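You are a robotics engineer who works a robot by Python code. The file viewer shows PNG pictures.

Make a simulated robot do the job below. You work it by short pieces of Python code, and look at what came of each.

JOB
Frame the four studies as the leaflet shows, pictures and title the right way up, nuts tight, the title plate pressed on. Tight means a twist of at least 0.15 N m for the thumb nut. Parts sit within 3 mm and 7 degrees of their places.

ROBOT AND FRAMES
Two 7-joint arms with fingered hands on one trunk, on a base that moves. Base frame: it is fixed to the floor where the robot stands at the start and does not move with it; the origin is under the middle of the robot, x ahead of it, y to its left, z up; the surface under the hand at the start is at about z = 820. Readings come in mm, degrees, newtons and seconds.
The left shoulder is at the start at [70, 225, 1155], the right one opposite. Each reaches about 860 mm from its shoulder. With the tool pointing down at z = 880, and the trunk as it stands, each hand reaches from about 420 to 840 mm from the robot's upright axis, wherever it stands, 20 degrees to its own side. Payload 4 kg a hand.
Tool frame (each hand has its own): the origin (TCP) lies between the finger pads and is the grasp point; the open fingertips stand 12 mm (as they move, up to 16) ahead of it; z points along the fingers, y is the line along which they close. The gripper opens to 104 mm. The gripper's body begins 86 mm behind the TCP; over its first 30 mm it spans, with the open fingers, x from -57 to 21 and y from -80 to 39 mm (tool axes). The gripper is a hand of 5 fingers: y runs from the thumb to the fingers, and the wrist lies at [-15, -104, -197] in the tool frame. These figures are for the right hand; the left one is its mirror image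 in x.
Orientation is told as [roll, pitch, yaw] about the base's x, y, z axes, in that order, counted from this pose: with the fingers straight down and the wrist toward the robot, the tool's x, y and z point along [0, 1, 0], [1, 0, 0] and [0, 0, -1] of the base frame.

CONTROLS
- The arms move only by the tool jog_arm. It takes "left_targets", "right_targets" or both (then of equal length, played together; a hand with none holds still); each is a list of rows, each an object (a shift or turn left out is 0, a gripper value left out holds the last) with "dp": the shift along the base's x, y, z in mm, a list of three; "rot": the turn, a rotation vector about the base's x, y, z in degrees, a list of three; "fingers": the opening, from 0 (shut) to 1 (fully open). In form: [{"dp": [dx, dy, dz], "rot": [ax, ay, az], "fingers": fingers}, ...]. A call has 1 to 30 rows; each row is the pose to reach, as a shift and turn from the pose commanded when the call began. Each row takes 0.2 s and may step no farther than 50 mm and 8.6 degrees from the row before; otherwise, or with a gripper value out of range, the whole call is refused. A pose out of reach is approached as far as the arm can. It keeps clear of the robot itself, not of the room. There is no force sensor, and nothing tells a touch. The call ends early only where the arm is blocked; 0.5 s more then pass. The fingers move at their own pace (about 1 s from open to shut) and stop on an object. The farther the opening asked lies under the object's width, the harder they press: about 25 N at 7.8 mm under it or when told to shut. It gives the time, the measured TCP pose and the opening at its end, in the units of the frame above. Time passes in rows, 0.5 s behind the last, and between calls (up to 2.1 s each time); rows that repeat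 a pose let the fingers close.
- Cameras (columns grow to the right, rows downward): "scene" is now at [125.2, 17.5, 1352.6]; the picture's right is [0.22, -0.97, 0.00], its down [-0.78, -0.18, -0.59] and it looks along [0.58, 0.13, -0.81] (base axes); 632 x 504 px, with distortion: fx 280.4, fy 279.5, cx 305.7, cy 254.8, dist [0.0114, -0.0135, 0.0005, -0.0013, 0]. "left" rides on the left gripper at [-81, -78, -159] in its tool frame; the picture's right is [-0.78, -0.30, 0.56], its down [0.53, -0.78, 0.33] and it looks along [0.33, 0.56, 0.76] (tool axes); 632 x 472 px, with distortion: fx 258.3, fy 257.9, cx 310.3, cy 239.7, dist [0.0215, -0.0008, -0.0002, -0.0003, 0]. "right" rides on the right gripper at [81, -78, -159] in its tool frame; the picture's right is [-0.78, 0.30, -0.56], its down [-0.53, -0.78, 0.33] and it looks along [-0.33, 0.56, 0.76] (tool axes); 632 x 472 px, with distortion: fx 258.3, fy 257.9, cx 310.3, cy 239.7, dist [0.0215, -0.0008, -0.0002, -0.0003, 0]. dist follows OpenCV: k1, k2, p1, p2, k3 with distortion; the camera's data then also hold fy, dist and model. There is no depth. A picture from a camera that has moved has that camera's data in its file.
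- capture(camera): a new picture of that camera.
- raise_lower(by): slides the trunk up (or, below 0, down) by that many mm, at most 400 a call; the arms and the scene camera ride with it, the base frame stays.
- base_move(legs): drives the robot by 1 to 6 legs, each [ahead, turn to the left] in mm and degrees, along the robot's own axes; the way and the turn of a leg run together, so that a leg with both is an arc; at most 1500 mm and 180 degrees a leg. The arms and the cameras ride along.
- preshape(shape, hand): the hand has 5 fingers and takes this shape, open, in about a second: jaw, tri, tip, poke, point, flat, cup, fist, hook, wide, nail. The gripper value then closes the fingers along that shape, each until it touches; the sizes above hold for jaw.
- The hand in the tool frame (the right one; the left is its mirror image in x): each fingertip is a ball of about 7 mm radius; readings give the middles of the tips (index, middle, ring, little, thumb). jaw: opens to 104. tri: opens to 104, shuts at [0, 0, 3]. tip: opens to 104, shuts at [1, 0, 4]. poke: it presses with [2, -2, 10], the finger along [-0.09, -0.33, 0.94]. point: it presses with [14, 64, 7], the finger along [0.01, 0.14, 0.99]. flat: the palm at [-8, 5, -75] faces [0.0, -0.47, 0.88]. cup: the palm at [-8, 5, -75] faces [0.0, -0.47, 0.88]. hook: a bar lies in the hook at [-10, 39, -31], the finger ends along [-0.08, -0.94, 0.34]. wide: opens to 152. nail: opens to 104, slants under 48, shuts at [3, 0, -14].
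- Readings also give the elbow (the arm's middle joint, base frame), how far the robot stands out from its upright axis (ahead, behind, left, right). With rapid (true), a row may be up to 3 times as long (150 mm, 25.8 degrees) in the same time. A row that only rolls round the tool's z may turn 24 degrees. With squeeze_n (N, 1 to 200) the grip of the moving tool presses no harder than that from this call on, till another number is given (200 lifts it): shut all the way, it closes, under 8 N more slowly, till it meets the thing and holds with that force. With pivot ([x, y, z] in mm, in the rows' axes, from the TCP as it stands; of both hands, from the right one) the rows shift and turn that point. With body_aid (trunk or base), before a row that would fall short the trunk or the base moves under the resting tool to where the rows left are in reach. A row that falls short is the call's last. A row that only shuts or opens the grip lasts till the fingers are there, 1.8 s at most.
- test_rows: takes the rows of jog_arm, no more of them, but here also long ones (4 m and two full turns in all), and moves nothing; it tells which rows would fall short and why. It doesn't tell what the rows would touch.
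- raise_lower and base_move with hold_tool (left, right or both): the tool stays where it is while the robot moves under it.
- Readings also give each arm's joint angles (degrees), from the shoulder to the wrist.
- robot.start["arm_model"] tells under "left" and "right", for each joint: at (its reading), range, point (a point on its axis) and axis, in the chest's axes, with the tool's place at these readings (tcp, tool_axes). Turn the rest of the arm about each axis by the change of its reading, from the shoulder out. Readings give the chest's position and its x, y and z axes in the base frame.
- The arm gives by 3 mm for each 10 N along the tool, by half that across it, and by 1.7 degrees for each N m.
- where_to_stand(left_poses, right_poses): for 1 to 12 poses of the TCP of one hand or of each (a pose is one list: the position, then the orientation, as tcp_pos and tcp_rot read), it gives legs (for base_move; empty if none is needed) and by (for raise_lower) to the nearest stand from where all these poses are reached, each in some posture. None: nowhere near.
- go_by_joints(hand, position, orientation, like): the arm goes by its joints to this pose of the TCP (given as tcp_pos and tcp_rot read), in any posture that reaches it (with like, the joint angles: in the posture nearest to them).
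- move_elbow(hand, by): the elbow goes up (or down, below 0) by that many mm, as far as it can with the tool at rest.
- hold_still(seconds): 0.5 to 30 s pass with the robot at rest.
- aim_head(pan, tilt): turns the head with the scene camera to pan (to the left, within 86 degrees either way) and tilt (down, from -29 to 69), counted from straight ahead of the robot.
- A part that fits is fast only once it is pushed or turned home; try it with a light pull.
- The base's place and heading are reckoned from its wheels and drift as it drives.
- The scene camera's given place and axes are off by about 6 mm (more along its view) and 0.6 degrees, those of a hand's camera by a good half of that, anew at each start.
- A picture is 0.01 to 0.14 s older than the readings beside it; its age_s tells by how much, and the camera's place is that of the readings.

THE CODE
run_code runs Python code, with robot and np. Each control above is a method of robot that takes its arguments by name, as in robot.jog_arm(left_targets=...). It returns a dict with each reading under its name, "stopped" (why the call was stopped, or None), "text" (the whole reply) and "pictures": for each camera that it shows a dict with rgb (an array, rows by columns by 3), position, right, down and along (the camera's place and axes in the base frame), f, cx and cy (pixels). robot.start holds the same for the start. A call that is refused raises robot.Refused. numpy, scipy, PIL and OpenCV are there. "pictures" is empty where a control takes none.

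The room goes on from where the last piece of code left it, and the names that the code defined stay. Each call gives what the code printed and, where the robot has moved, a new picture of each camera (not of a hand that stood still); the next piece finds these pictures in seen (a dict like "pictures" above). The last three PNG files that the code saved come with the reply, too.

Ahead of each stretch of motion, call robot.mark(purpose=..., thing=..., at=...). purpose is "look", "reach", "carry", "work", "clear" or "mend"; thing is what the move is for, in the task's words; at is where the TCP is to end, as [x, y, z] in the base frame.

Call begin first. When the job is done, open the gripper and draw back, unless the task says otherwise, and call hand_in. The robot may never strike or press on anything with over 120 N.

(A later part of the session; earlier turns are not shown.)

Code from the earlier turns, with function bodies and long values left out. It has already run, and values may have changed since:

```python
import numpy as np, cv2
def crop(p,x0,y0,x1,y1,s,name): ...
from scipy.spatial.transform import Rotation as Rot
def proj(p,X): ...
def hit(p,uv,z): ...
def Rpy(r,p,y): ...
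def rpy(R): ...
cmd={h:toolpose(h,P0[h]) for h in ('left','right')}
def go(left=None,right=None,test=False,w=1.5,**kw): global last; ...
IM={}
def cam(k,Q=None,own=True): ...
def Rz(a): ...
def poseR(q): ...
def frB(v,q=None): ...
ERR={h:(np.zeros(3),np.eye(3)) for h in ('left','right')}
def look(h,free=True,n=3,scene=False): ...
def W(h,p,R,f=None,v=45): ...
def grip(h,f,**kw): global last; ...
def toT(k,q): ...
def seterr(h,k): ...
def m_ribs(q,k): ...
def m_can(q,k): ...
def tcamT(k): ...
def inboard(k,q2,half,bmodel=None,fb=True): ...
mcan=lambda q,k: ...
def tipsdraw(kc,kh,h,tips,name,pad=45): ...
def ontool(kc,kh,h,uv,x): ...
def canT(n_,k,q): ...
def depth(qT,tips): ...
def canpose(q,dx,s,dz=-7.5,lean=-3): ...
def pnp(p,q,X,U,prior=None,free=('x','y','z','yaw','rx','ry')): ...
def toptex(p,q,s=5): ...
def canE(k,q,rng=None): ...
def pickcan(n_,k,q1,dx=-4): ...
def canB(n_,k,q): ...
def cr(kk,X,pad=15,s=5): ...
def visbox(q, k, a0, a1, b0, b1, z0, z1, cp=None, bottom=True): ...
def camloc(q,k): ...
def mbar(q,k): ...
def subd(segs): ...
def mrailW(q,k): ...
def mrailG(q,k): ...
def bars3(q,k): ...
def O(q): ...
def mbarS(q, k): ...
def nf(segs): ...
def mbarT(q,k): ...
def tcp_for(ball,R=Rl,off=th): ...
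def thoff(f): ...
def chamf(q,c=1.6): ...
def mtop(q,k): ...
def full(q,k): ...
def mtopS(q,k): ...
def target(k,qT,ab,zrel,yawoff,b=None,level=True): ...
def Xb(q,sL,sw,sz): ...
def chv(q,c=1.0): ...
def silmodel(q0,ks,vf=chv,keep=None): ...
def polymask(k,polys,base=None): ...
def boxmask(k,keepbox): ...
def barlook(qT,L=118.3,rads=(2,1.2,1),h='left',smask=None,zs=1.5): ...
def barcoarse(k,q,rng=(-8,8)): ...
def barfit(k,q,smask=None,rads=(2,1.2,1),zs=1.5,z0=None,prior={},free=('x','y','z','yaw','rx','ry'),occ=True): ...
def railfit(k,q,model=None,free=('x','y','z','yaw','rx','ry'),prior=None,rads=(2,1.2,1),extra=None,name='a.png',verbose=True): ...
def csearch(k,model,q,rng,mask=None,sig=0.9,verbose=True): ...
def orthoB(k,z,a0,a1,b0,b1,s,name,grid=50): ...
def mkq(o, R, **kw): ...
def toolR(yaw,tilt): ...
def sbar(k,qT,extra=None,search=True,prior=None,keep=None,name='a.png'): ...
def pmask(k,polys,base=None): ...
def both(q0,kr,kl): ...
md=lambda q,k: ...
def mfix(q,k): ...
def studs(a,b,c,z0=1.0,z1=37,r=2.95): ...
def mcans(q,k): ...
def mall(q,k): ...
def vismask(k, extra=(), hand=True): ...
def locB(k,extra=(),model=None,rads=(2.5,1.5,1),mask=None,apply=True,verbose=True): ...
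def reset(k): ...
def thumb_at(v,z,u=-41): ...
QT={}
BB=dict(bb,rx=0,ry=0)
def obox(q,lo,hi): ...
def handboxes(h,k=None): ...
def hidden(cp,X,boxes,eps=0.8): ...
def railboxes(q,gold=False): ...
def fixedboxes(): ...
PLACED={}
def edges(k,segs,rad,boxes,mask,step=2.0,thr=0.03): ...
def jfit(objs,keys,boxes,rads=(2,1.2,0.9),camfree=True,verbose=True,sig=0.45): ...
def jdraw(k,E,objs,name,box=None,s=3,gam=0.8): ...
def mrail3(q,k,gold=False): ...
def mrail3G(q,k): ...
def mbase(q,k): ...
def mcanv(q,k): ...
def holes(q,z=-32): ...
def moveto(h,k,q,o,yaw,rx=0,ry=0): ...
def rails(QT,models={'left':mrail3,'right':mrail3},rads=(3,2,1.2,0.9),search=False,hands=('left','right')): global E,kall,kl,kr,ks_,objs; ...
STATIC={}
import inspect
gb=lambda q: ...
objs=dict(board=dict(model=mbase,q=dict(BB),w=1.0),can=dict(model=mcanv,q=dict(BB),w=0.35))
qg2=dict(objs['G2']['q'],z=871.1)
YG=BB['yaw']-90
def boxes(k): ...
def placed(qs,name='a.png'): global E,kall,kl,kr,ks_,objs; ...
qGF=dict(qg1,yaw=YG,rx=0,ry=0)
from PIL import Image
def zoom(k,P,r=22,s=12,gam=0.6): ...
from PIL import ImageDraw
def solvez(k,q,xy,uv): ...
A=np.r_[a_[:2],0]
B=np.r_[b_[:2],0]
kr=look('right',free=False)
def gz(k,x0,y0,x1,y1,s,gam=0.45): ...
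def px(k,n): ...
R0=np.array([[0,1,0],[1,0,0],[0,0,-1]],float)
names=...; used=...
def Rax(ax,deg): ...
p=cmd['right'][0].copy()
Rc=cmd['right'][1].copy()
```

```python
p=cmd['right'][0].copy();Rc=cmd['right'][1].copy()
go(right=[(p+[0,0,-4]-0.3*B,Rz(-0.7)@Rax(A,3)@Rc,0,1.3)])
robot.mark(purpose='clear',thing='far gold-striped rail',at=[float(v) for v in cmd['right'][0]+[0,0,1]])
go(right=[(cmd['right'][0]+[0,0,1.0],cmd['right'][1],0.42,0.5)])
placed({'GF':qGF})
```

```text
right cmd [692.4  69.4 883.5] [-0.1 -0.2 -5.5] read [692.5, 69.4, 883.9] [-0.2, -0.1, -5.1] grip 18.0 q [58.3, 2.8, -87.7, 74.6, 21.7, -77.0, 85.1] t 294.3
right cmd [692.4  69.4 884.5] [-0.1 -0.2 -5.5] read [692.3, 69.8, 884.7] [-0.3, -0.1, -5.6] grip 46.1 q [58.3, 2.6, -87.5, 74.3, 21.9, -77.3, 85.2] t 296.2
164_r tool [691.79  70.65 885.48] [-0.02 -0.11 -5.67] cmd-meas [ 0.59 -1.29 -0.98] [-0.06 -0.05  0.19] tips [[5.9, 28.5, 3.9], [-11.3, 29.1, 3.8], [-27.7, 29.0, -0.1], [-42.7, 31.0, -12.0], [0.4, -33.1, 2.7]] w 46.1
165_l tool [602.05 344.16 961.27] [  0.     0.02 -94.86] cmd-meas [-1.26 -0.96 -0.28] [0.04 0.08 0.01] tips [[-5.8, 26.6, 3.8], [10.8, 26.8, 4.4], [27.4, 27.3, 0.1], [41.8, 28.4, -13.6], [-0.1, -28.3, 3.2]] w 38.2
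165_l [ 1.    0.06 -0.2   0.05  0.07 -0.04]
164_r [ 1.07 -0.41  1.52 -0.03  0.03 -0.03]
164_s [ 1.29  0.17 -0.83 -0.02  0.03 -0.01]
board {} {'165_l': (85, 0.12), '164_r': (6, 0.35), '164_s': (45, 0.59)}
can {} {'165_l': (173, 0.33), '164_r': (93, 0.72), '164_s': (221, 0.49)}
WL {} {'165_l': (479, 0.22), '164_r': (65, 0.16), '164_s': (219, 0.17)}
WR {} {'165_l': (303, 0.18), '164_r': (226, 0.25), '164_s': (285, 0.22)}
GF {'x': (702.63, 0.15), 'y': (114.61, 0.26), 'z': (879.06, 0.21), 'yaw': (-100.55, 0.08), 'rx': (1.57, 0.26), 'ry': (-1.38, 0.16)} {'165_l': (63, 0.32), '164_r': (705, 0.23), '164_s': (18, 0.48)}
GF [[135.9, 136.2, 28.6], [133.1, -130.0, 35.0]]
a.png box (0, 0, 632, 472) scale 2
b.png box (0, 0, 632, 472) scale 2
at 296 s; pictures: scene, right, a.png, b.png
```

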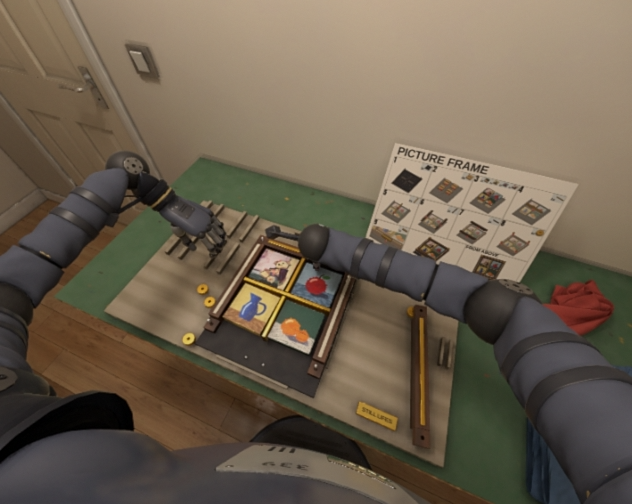

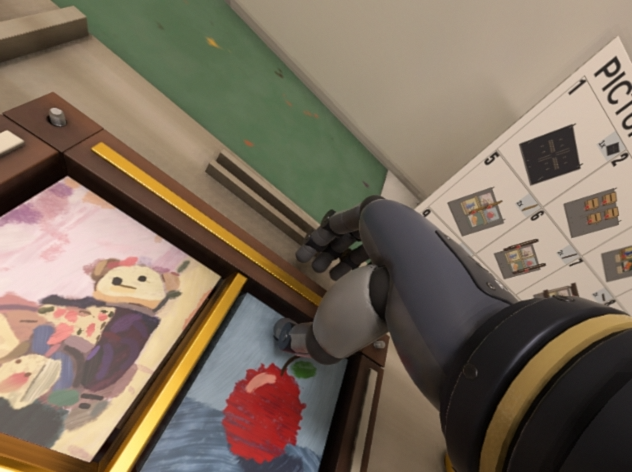

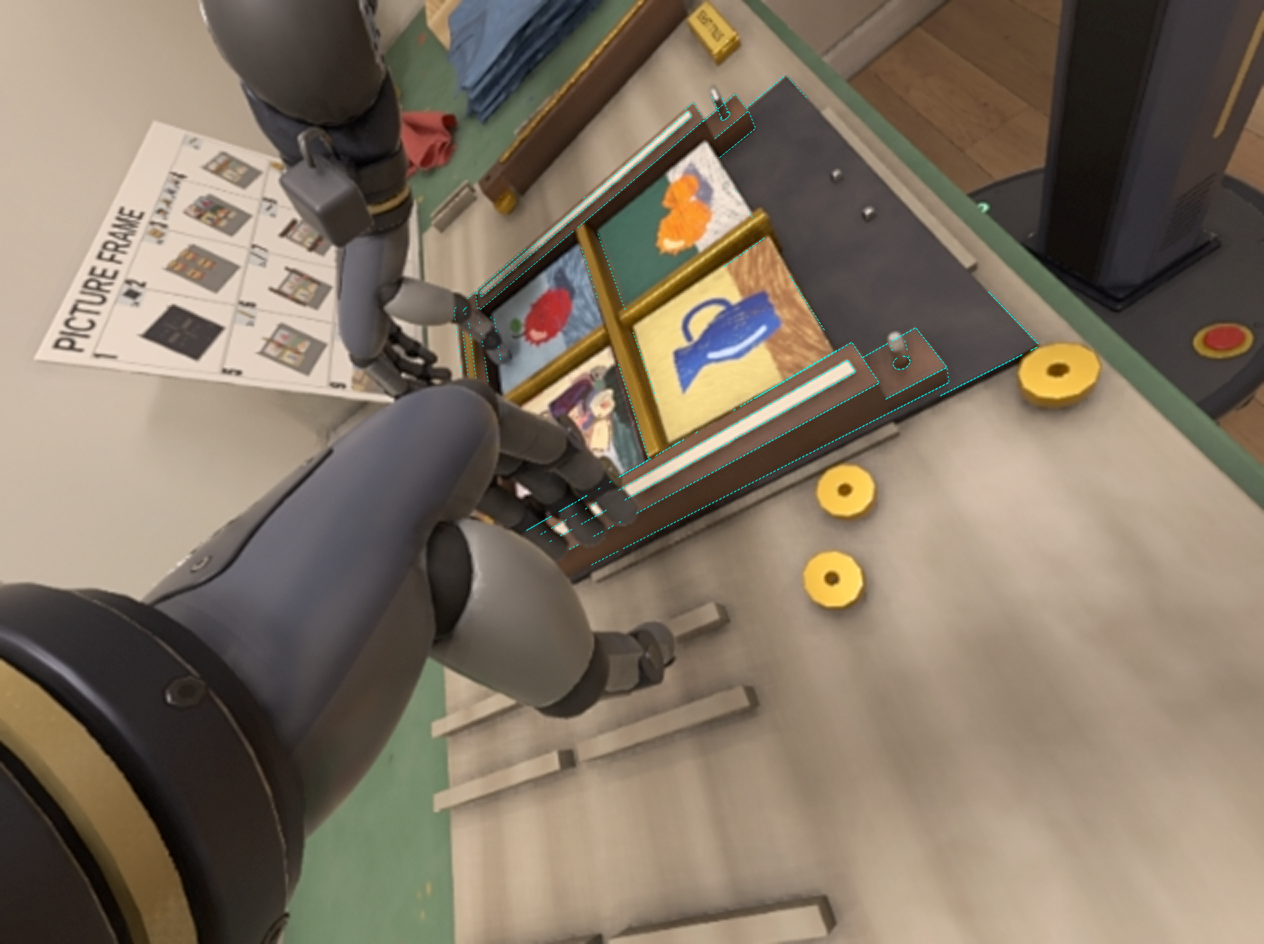

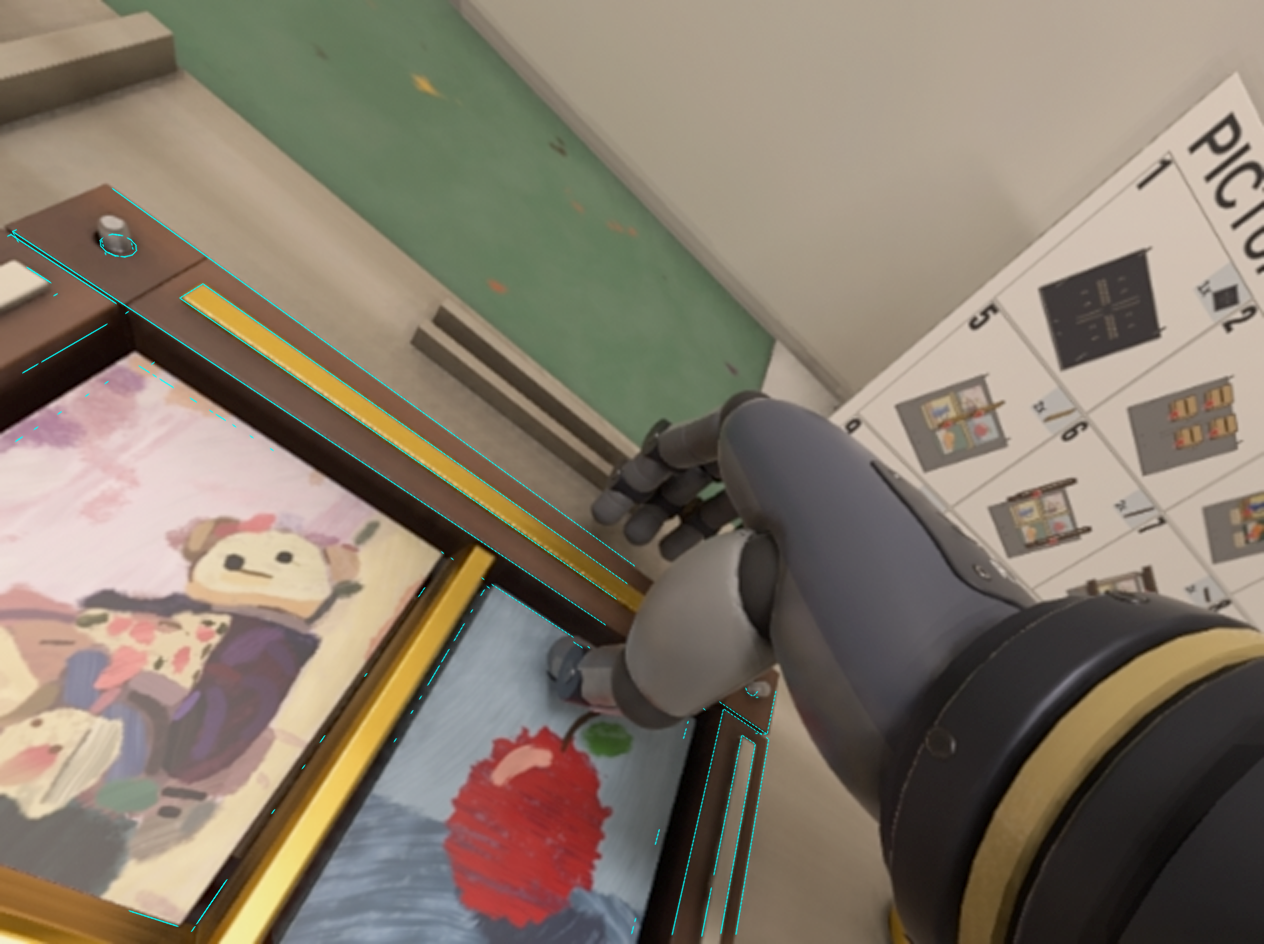

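```python
qGF.update(zip('xyz',frB([133,0,33.2],BB)))
PLACED['GF']=railboxes(qGF,True);STATIC['GF']=dict(model=mrail3G,q=qGF,w=0.7)
ug=poseR(qg2)[:,0];pg=O(qg2)+22*ug;pg[2]=867;ywg=qg2['yaw']+93
ERR['right']=(np.array([0.5,1.2,-0.5]),np.eye(3))
Rp=[(cmd['right'][0]+[0,0,32],cmd['right'][1],0.42,20),W('right',[600,-60,940],45,0.44,45),W('right',[pg[0],pg[1],912],ywg,0.46,40)]
if go(right=Rp,test=True):
    robot.mark(purpose='reach',thing='second gold-striped rail',at=[float(v) for v in pg])
    go(right=Rp)
    kr=look('right',scene=True);kl=look('left');ks_=kr[:-1]+'s';kall={'left':kl,'right':kr}
    objs=dict(board=dict(model=mbase,q=dict(BB),w=1.0),can=dict(model=mcanv,q=dict(BB),w=0.35))
    for n,o in STATIC.items(): objs[n]=dict(o)
    objs['GF']=dict(model=mrail3G,q=dict(qGF),free=('x','y','z','yaw','ry'))
    objs['G2']=dict(model=mrail3G,q=csearch(kr,mrailG,qg2,dict(u=(4,1),v=(4,1),yaw=(2,0.5))),free=('x','y','yaw'),boxes=gb)
    E=jfit(objs,[kl,kr,ks_],boxes,rads=(3,2,1.2,0.9));print(holes(objs['GF']['q'],0))
    jdraw(kr,E,objs,'b.png',box=(0,0,632,472),s=2);crop(IM[ks_],180,210,400,400,5,'a.png')
```

```text
16 rows: every row is in reach
right cmd [ 491.6 -195.5  911.5] [ 0.   0.  92.4] read [491.2, -195.4, 912.4] [0.1, -0.3, 92.4] grip 47.1 q [74.5, 65.0, -110.5, 115.1, 103.9, -36.5, -60.3] t 299.9
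166_r tool [ 490.34 -195.91  912.71] [ 0.37 -0.31 92.27] cmd-meas [ 1.3   0.45 -1.21] [-0.3  -0.38  0.11] tips [[6.0, 31.1, 4.5], [-10.4, 30.6, 3.8], [-27.9, 30.4, 0.2], [-42.9, 33.2, -12.1], [-0.4, -30.8, 3.4]] w 47.1
167_l tool [602.32 344.06 961.25] [ -0.01   0.02 -94.86] cmd-meas [-1.53 -0.87 -0.27] [0.04 0.07 0.01] tips [[-5.8, 26.6, 3.8], [10.8, 26.8, 4.4], [27.4, 27.3, 0.1], [41.8, 28.4, -13.6], [-0.1, -28.3, 3.2]] w 38.2
coarse {'u': np.float64(-3.0), 'v': np.float64(3.0), 'yaw': np.float64(0.0)}
167_l [ 0.36 -0.16 -0.58 -0.01  0.03 -0.04]
166_r [ 1.53 -1.97  0.65 -0.05 -0.06 -0.06]
166_s [ 1.06  0.34 -0.27 -0.05  0.07 -0.03]
board {} {'167_l': (88, 0.17), '166_r': (65, 0.39), '166_s': (44, 0.56)}
can {} {'167_l': (166, 0.41), '166_r': (49, 0.14), '166_s': (226, 0.45)}
WL {} {'167_l': (475, 0.21), '166_r': (250, 0.33), '166_s': (224, 0.17)}
WR {} {'167_l': (297, 0.19), '166_r': (255, 0.23), '166_s': (283, 0.2)}
GF {'x': (698.1, 0.24), 'y': (112.56, 0.38), 'z': (883.1, 0.24), 'yaw': (-99.02, 0.12), 'ry': (0.75, 0.12)} {'167_l': (85, 0.22), '166_r': (118, 0.22), '166_s': (212, 0.13)}
G2 {'x': (467.94, 0.17), 'y': (-195.74, 0.14), 'yaw': (-0.61, 0.04)} {'167_l': (241, 0.16), '166_r': (723, 0.35), '166_s': (226, 0.18)}
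[[ 128.2  133.4   37.5]
 [ 132.6 -132.8   34.1]]
b.png box (0, 0, 632, 472) scale 2
at 300 s; pictures: scene, right, b.png, a.png
```

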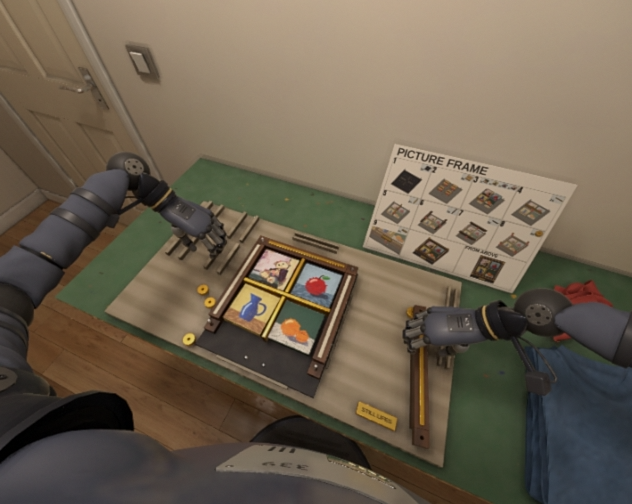

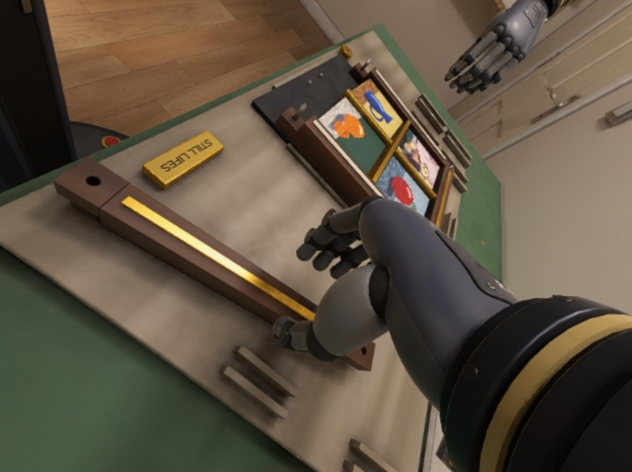

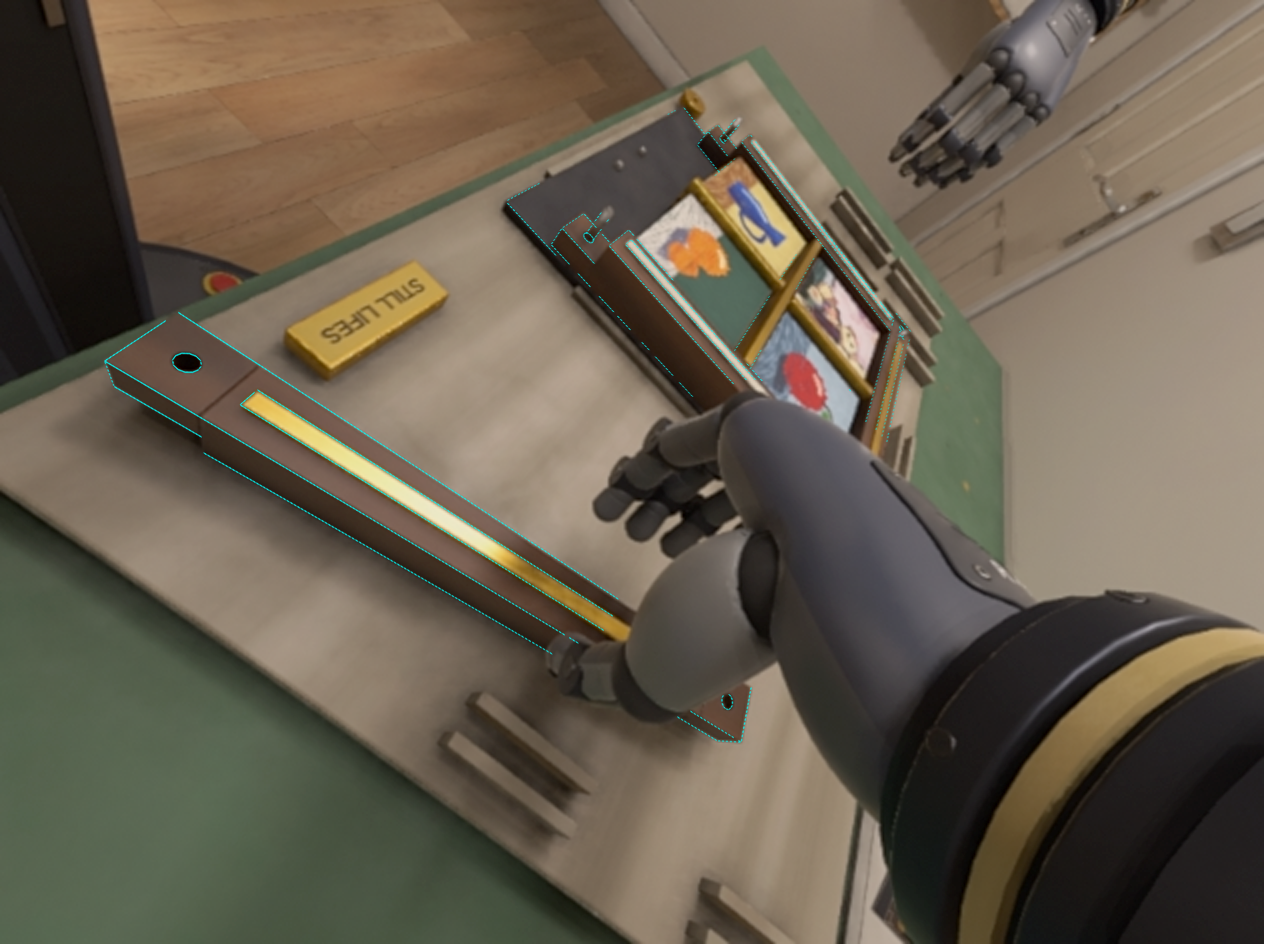

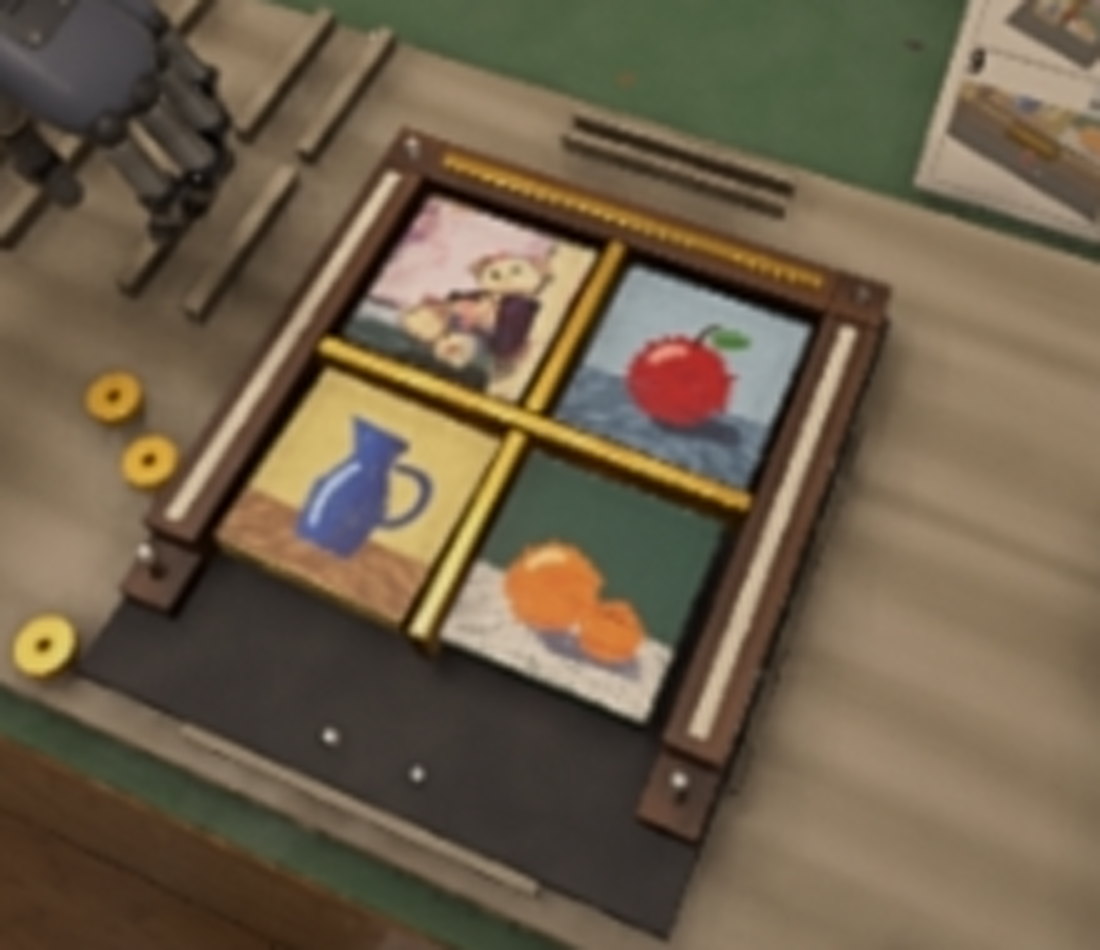

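```python
qg2=dict(objs['G2']['q']);seterr('right',kr);print(ERR['right'][0])
for uv in ((240,346),(298,393),(226,366)):
    print([hit(cam(kr),np.array(uv,float),z).round(1) for z in (848,852)])
ug=poseR(qg2)[:,0];pg=O(qg2)+22*ug;pg[2]=866.8;ywg=qg2['yaw']+93
pn=frB([-133,-22,0],BB)
Rp=[W('right',pg,ywg,0.4,20),W('right',pg+[0,0,62],ywg-4,0.4,18),W('right',[pn[0],pn[1],932],-6.5,0.4,22),W('right',[pn[0],pn[1],884],-6.5,0.4,10)]
go(right=Rp,test=True)
Rp[-1]=W('right',[pn[0],pn[1],884],-12,0.4,10);go(right=Rp,test=True)
```

```text
[-0.48539278  2.63291656 -1.87334504]
[array([ 489.1, -241.4,  848. ]), array([ 487.9, -242.1,  852. ])]
[array([ 557.4, -253.7,  848. ]), array([ 555. , -254.2,  852. ])]
[array([ 485.9, -258.8,  848. ]), array([ 484.6, -259.2,  852. ])]
28 rows: every row is in reach
28 rows: every row is in reach
at 300 s; pictures: scene
```

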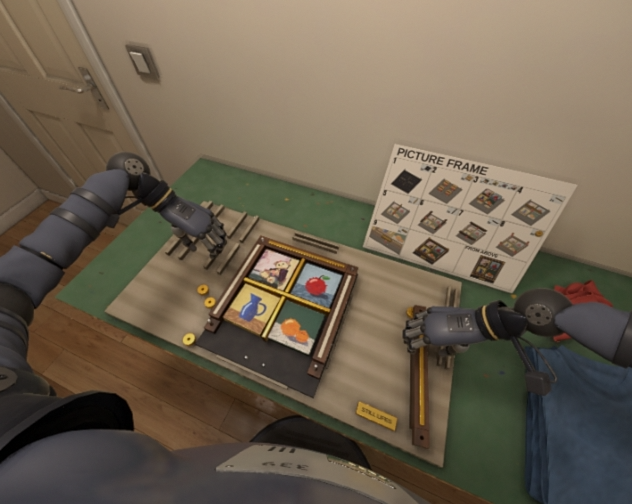

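```python
ERR['right']=(np.array([0.0,2.0,-1.0]),ERR['right'][1])
go(right=[W('right',pg+[0,0,12],ywg,0.46,20),W('right',pg,ywg,0.46,8)])
grip('right',0)
kr=look('right',free=False)
q=railfit(kr,csearch(kr,mrailG,qg2,dict(u=(3,1),v=(3,1),yaw=(3,0.5))),model=mrailG)
QT['right']=toT(kr,q);print({a:round(float(QT['right'][a]),2) for a in ('x','y','z','yaw','rx','ry')})
```

```text
right cmd [ 489.9 -194.   865.8] [-0.3  0.3 92.6] read [489.8, -194.4, 866.5] [-0.3, 0.1, 92.6] grip 47.1 q [68.5, 61.3, -110.9, 109.8, 102.5, -32.0, -63.7] t 301.3
right grip 21.1 [[6.8, 18.9, 3.2], [-10.7, 16.7, 4.6], [-27.3, 16.5, 0.1], [-42.8, 15.4, -12.4], [1.4, -18.2, 3.4]] [489.7, -194.4, 866.5] None t 303.0
168_r tool [ 489.2  -195.07  866.65] [-0.14  0.11 92.76] cmd-meas [ 0.74  1.1  -0.85] [-0.15 -0.18 -0.19] tips [[6.8, 18.9, 3.2], [-10.7, 16.7, 4.6], [-27.3, 16.5, 0.1], [-42.8, 15.4, -12.4], [1.4, -18.2, 3.4]] w 21.1
coarse {'u': np.float64(-2.0), 'v': np.float64(3.0), 'yaw': np.float64(-1.5)}
{'x': (468.5, 0.22), 'y': (-194.77, 0.28), 'z': (874.31, 0.51), 'yaw': (-2.07, 0.08), 'rx': (-1.44, 0.27), 'ry': (0.37, 0.16)} {'168_r': (551, 0.11)}
a.png box [30, 88, 431, 397] scale 2
{'x': 1.28, 'y': 20.65, 'z': 7.71, 'yaw': -94.83, 'rx': -1.35, 'ry': 0.52}
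at 303 s; pictures: scene, right, a.png
```

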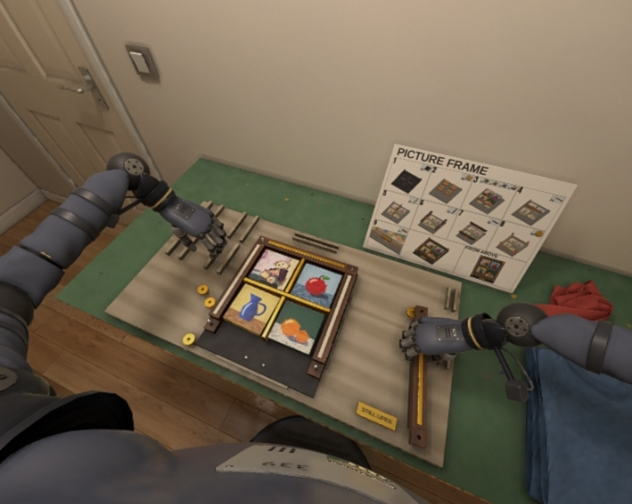

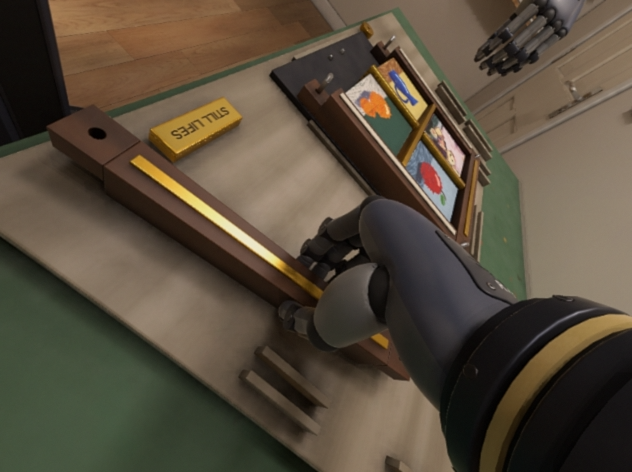

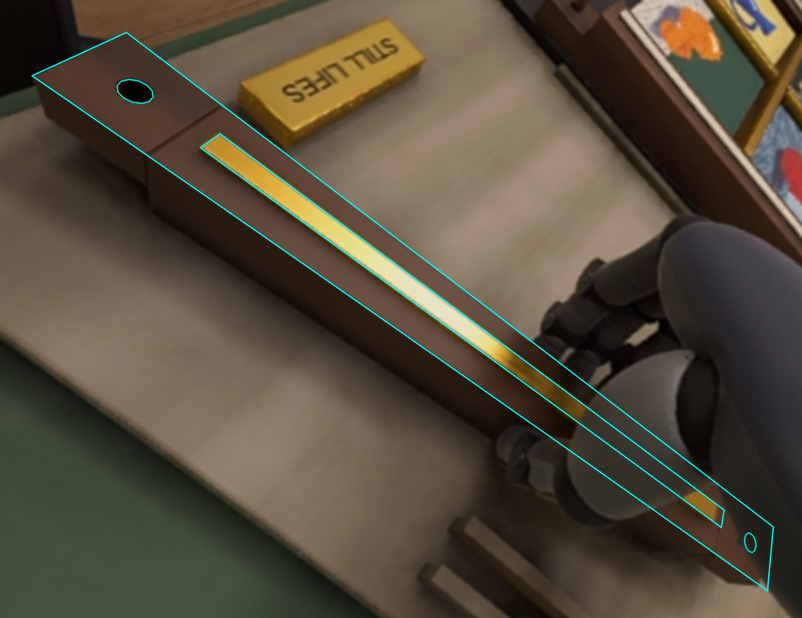

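```python
robot.mark(purpose='carry',thing='gold-striped rail to the near studs',at=[float(pn[0]),float(pn[1]),915.])
p0=cmd['right'][0].copy()
go(right=[(p0+[0,0,24],cmd['right'][1],0,8)])
QT['right']=dict(QT['right'],z=4.5)
rails(QT,models={'right':mrail3G},hands=('right',),search=True)
```

```text
right cmd [ 489.9 -194.   889.8] [-0.3  0.3 92.6] read [490.0, -194.0, 889.9] [-0.3, 0.1, 92.6] grip 20.3 q [73.2, 63.1, -112.4, 113.4, 102.5, -33.6, -60.9] t 304.3
169_r tool [ 488.72 -194.47  890.5 ] [-0.28  0.15 92.68] cmd-meas [ 1.22  0.5  -0.7 ] [-0.11 -0.03 -0.12] tips [[6.8, 18.9, 3.2], [-10.7, 17.7, 3.7], [-27.3, 16.5, 0.1], [-42.8, 14.1, -11.1], [2.0, -19.1, 3.1]] w 20.3
170_l tool [602.34 344.01 961.34] [ -0.     0.04 -94.86] cmd-meas [-1.55 -0.81 -0.35] [0.02 0.07 0.  ] tips [[-5.8, 26.6, 3.8], [10.8, 26.8, 4.4], [27.4, 27.3, 0.1], [41.8, 28.4, -13.6], [-0.1, -28.3, 3.2]] w 38.2
coarse {'v': np.float64(2.0), 'yaw': np.float64(-0.5), 'ry': np.float64(0.0)}
170_l [ 0.76 -0.08 -0.39  0.03  0.07 -0.05]
169_r [ 2.24 -0.86  0.42 -0.05  0.05 -0.02]
169_s [ 0.52  0.56 -0.68 -0.03 -0.01 -0.09]
board {} {'170_l': (88, 0.15), '169_r': (73, 0.41), '169_s': (49, 0.5)}
can {} {'170_l': (174, 0.36), '169_r': (47, 0.18), '169_s': (220, 0.45)}
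WL {} {'170_l': (481, 0.23), '169_r': (207, 0.2), '169_s': (229, 0.14)}
WR {} {'170_l': (288, 0.22), '169_r': (299, 0.23), '169_s': (288, 0.21)}
GF {} {'170_l': (86, 0.22), '169_r': (136, 0.27), '169_s': (207, 0.12)}
right {'x': (467.12, 0.16), 'y': (-192.73, 0.13), 'z': (894.34, 0.12), 'yaw': (-3.52, 0.04), 'rx': (-1.83, 0.16), 'ry': (-1.64, 0.05)} {'170_l': (238, 0.17), '169_r': (746, 0.21), '169_s': (223, 0.23)}
right [[-176.0, -355.7, 26.2], [88.4, -325.9, 33.9]] {'x': 3.86, 'y': 23.55, 'z': 3.67, 'yaw': -96.18, 'rx': -1.66, 'ry': -1.39}
a.png box (0, 0, 632, 472) scale 2
b.png box (0, 0, 632, 472) scale 2
at 304 s; pictures: scene, right, a.png, b.png
```

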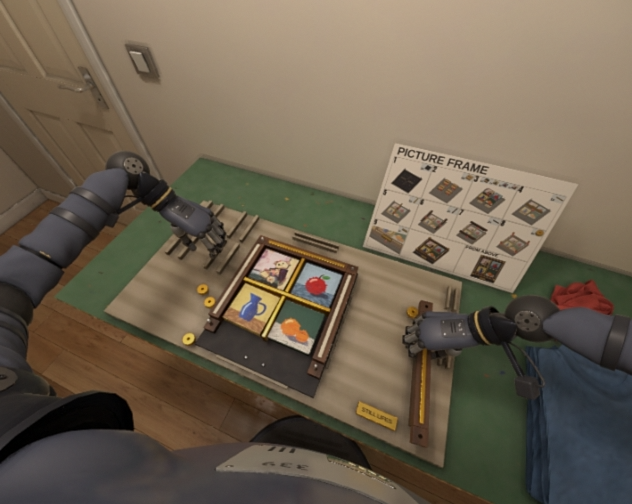

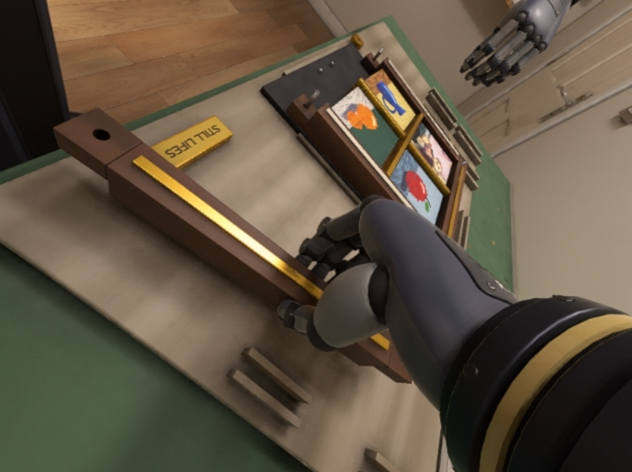

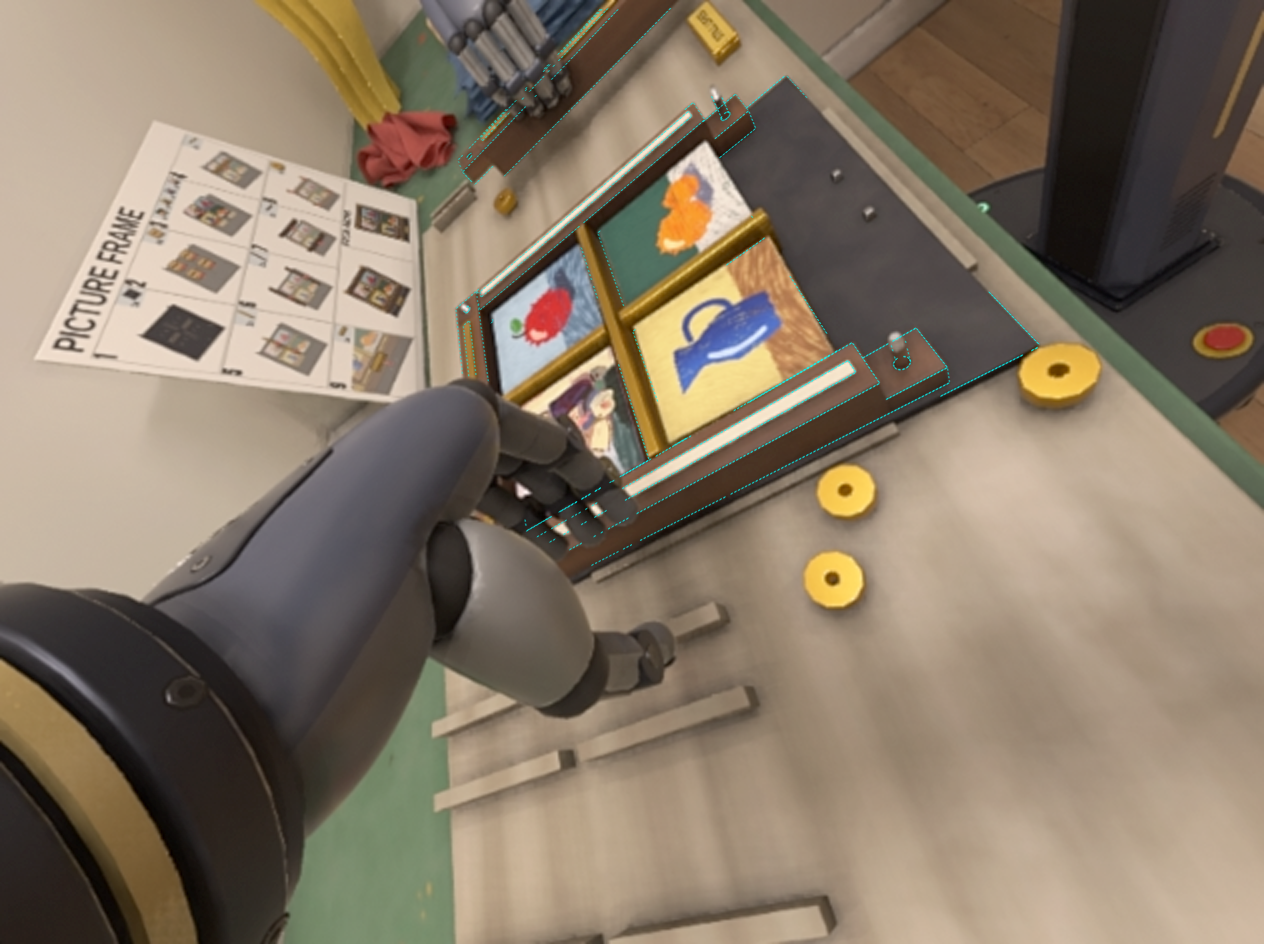

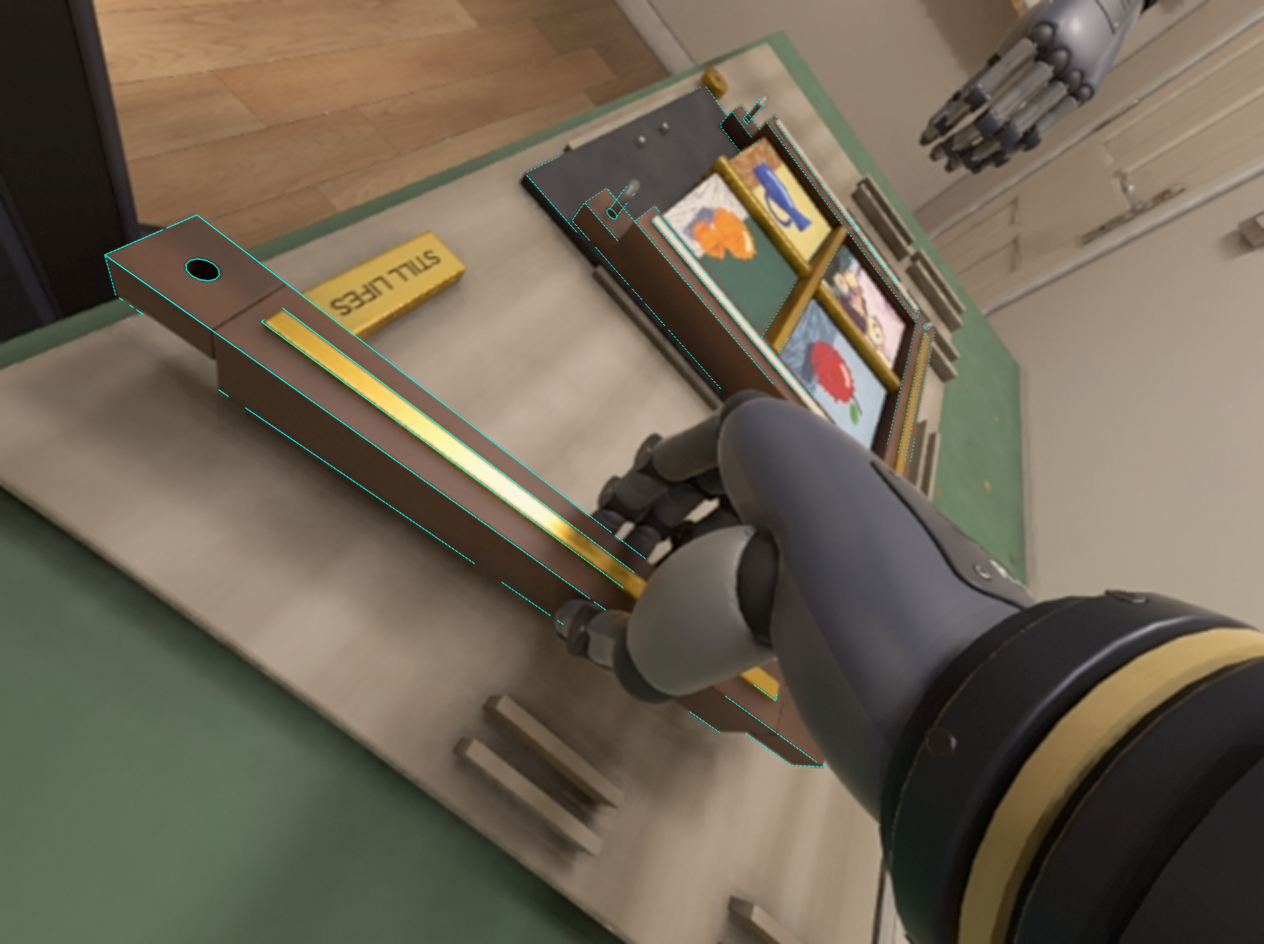

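```python
pt,Rt=moveto('right',kr,objs['right']['q'],frB([-134,0,32+46],BB),YG);print(pt,rpy(Rt))
p0=cmd['right'][0].copy()
Rp=[(p0+[0,8,38],Rz(-4)@cmd['right'][1],0,16),(np.r_[pt[:2],932],Rt,0,22),(pt,Rt,0,8)]
if go(right=Rp,test=True):
    go(right=Rp)
    rails(QT,models={'right':mrail3G},hands=('right',),search=True)
```

```text
[431.44685576 136.3054529  920.04040732] [ 1.12630348 -1.72694374 -3.85811854]
21 rows: every row is in reach
right cmd [431.4 136.3 920. ] [ 1.1 -1.7 -3.9] read [430.9, 135.3, 920.0] [0.8, -1.9, -3.9] grip 19.8 q [33.5, -6.4, -91.3, 106.0, -5.6, -113.9, 92.6] t 308.9
171_r tool [430.64 135.99 919.65] [ 1.04 -1.84 -3.88] cmd-meas [0.81 0.31 0.39] [0.1  0.11 0.02] tips [[6.4, 17.7, 4.4], [-10.1, 16.6, 4.0], [-27.9, 15.7, -0.3], [-42.8, 14.1, -11.1], [0.4, -19.2, 3.0]] w 19.8
172_l tool [602.23 344.24 961.17] [ -0.     0.02 -94.86] cmd-meas [-1.44 -1.04 -0.18] [0.04 0.07 0.01] tips [[-5.8, 26.6, 3.8], [10.8, 26.8, 4.4], [27.4, 27.3, 0.1], [41.8, 28.4, -13.6], [-0.1, -28.3, 3.2]] w 38.2
coarse {'v': np.float64(-1.0), 'yaw': np.float64(0.0), 'ry': np.float64(-1.0)}
172_l [ 0.69 -0.21 -0.81 -0.01  0.04 -0.07]
171_r [-0.21 -1.71  1.46 -0.04  0.06  0.17]
171_s [ 0.33  0.3  -0.91 -0.03 -0.05 -0.07]
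board {} {'172_l': (64, 0.1), '171_r': (85, 0.35), '171_s': (14, 0.44)}
can {} {'172_l': (183, 0.43), '171_r': (116, 0.35), '171_s': (65, 0.36)}
WL {} {'172_l': (481, 0.23), '171_r': (408, 0.29), '171_s': (55, 0.1)}
WR {} {'172_l': (237, 0.23), '171_r': (34, 0.64), '171_s': (224, 0.21)}
GF {} {'172_l': (85, 0.19), '171_r': (293, 0.19), '171_s': (208, 0.14)}
right {'x': (434.88, 0.08), 'y': (156.91, 0.08), 'z': (924.74, 0.1), 'yaw': (-99.03, 0.03), 'rx': (0.36, 0.13), 'ry': (-0.06, 0.04)} {'172_l': (409, 0.31), '171_r': (750, 0.17), '171_s': (32, 0.31)}
right [[-138.6, 131.6, 60.3], [-134.3, -134.6, 60.6]] {'x': 3.04, 'y': 22.81, 'z': 3.17, 'yaw': -95.32, 'rx': -1.33, 'ry': -1.21}
a.png box (0, 0, 632, 472) scale 2
b.png box (0, 0, 632, 472) scale 2
at 309 s; pictures: scene, right, a.png, b.png
```

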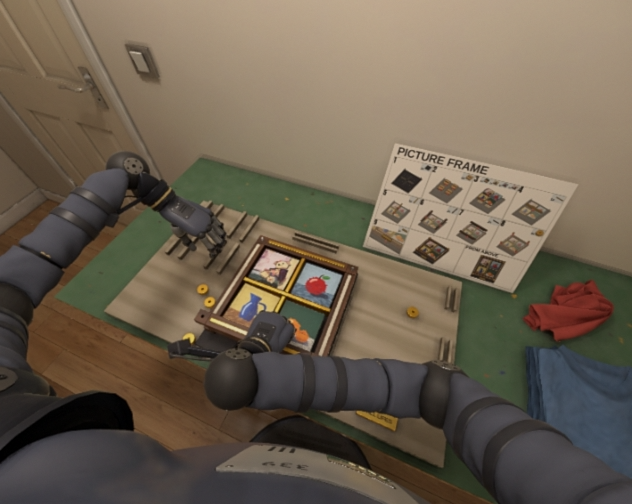

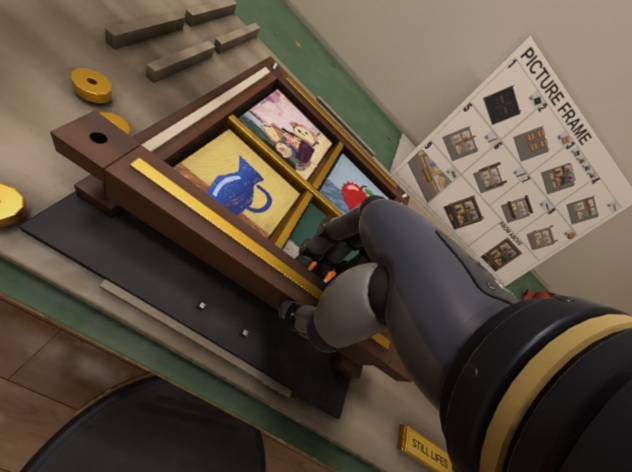

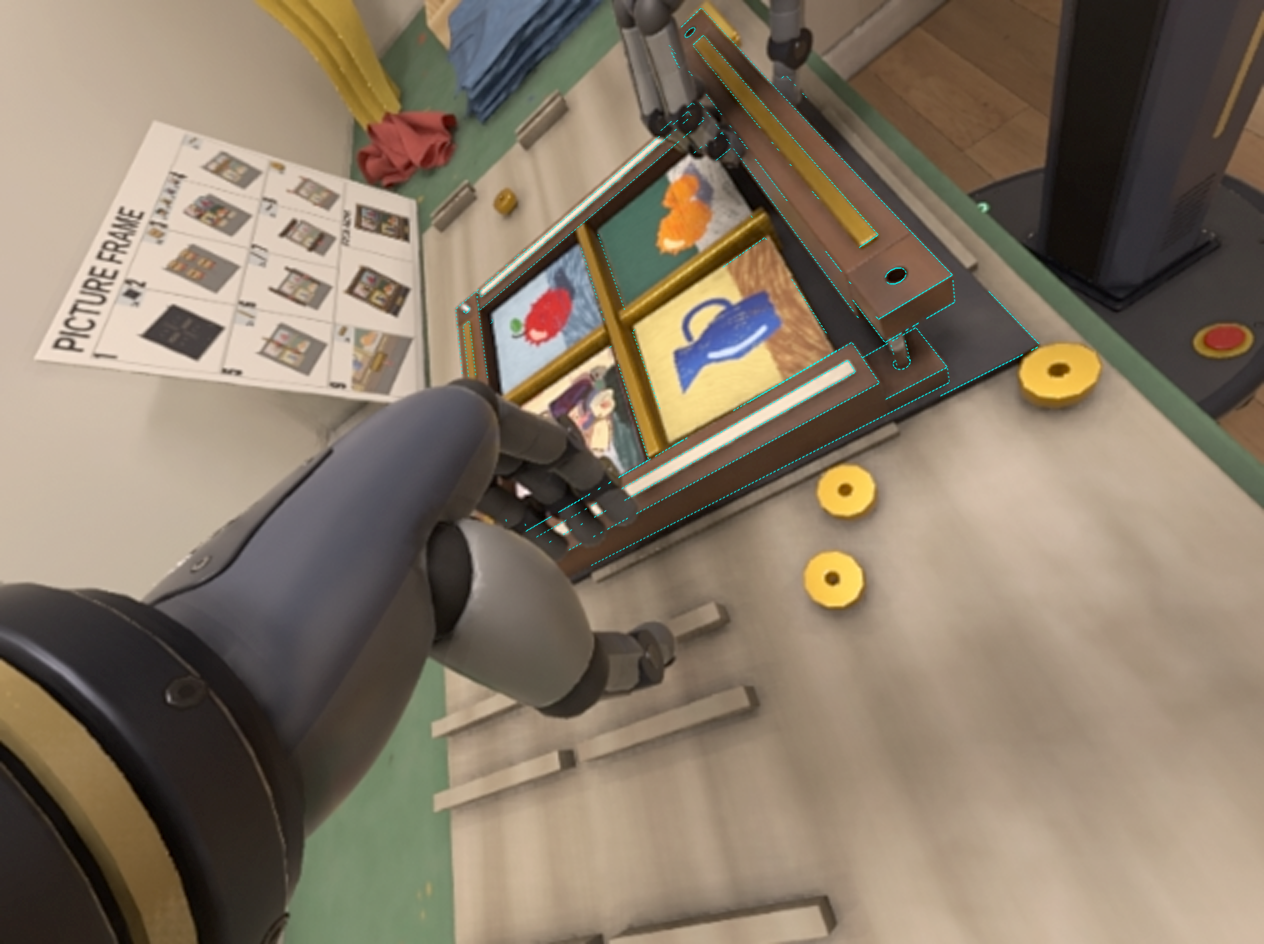

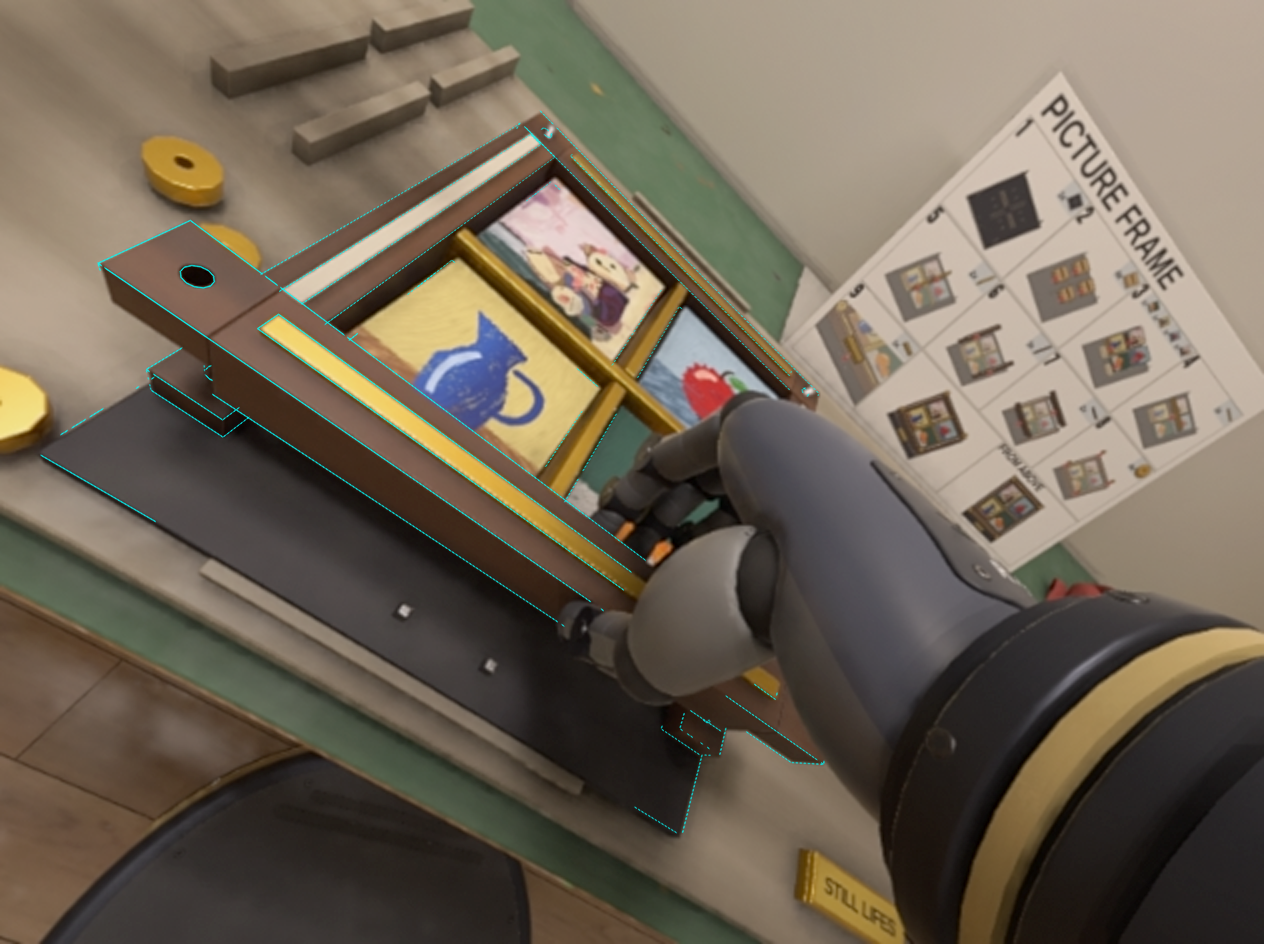

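```python
tiles=[]
for k in ('170_l','141_l','140_r','169_s'):
    r=20 if k[-1]!='s' else 10;s=12 if k[-1]!='s' else 24
    im,(x0,y0)=zoom(k,frB([-118,0,28],BB),r=r,s=s,gam=0.6)
    d=ImageDraw.Draw(im)
    for a,z in ((-118.3,32),(-118.3,23)):
        c=np.array([frB([a,b,z],BB) for b in np.linspace(-5,5,6)])
        u=(proj(cam(k),c)-[x0,y0]+0.5)*s
        for p in u: d.ellipse([p[0]-1.5,p[1]-1.5,p[0]+1.5,p[1]+1.5],fill=(0,255,255))
    tiles.append(im)
S=Image.new('RGB',(960,960))
for i,t in enumerate(tiles): S.paste(t,((i%2)*480,(i//2)*480))
S.save('a.png')
```

```text
at 309 s; pictures: a.png
```

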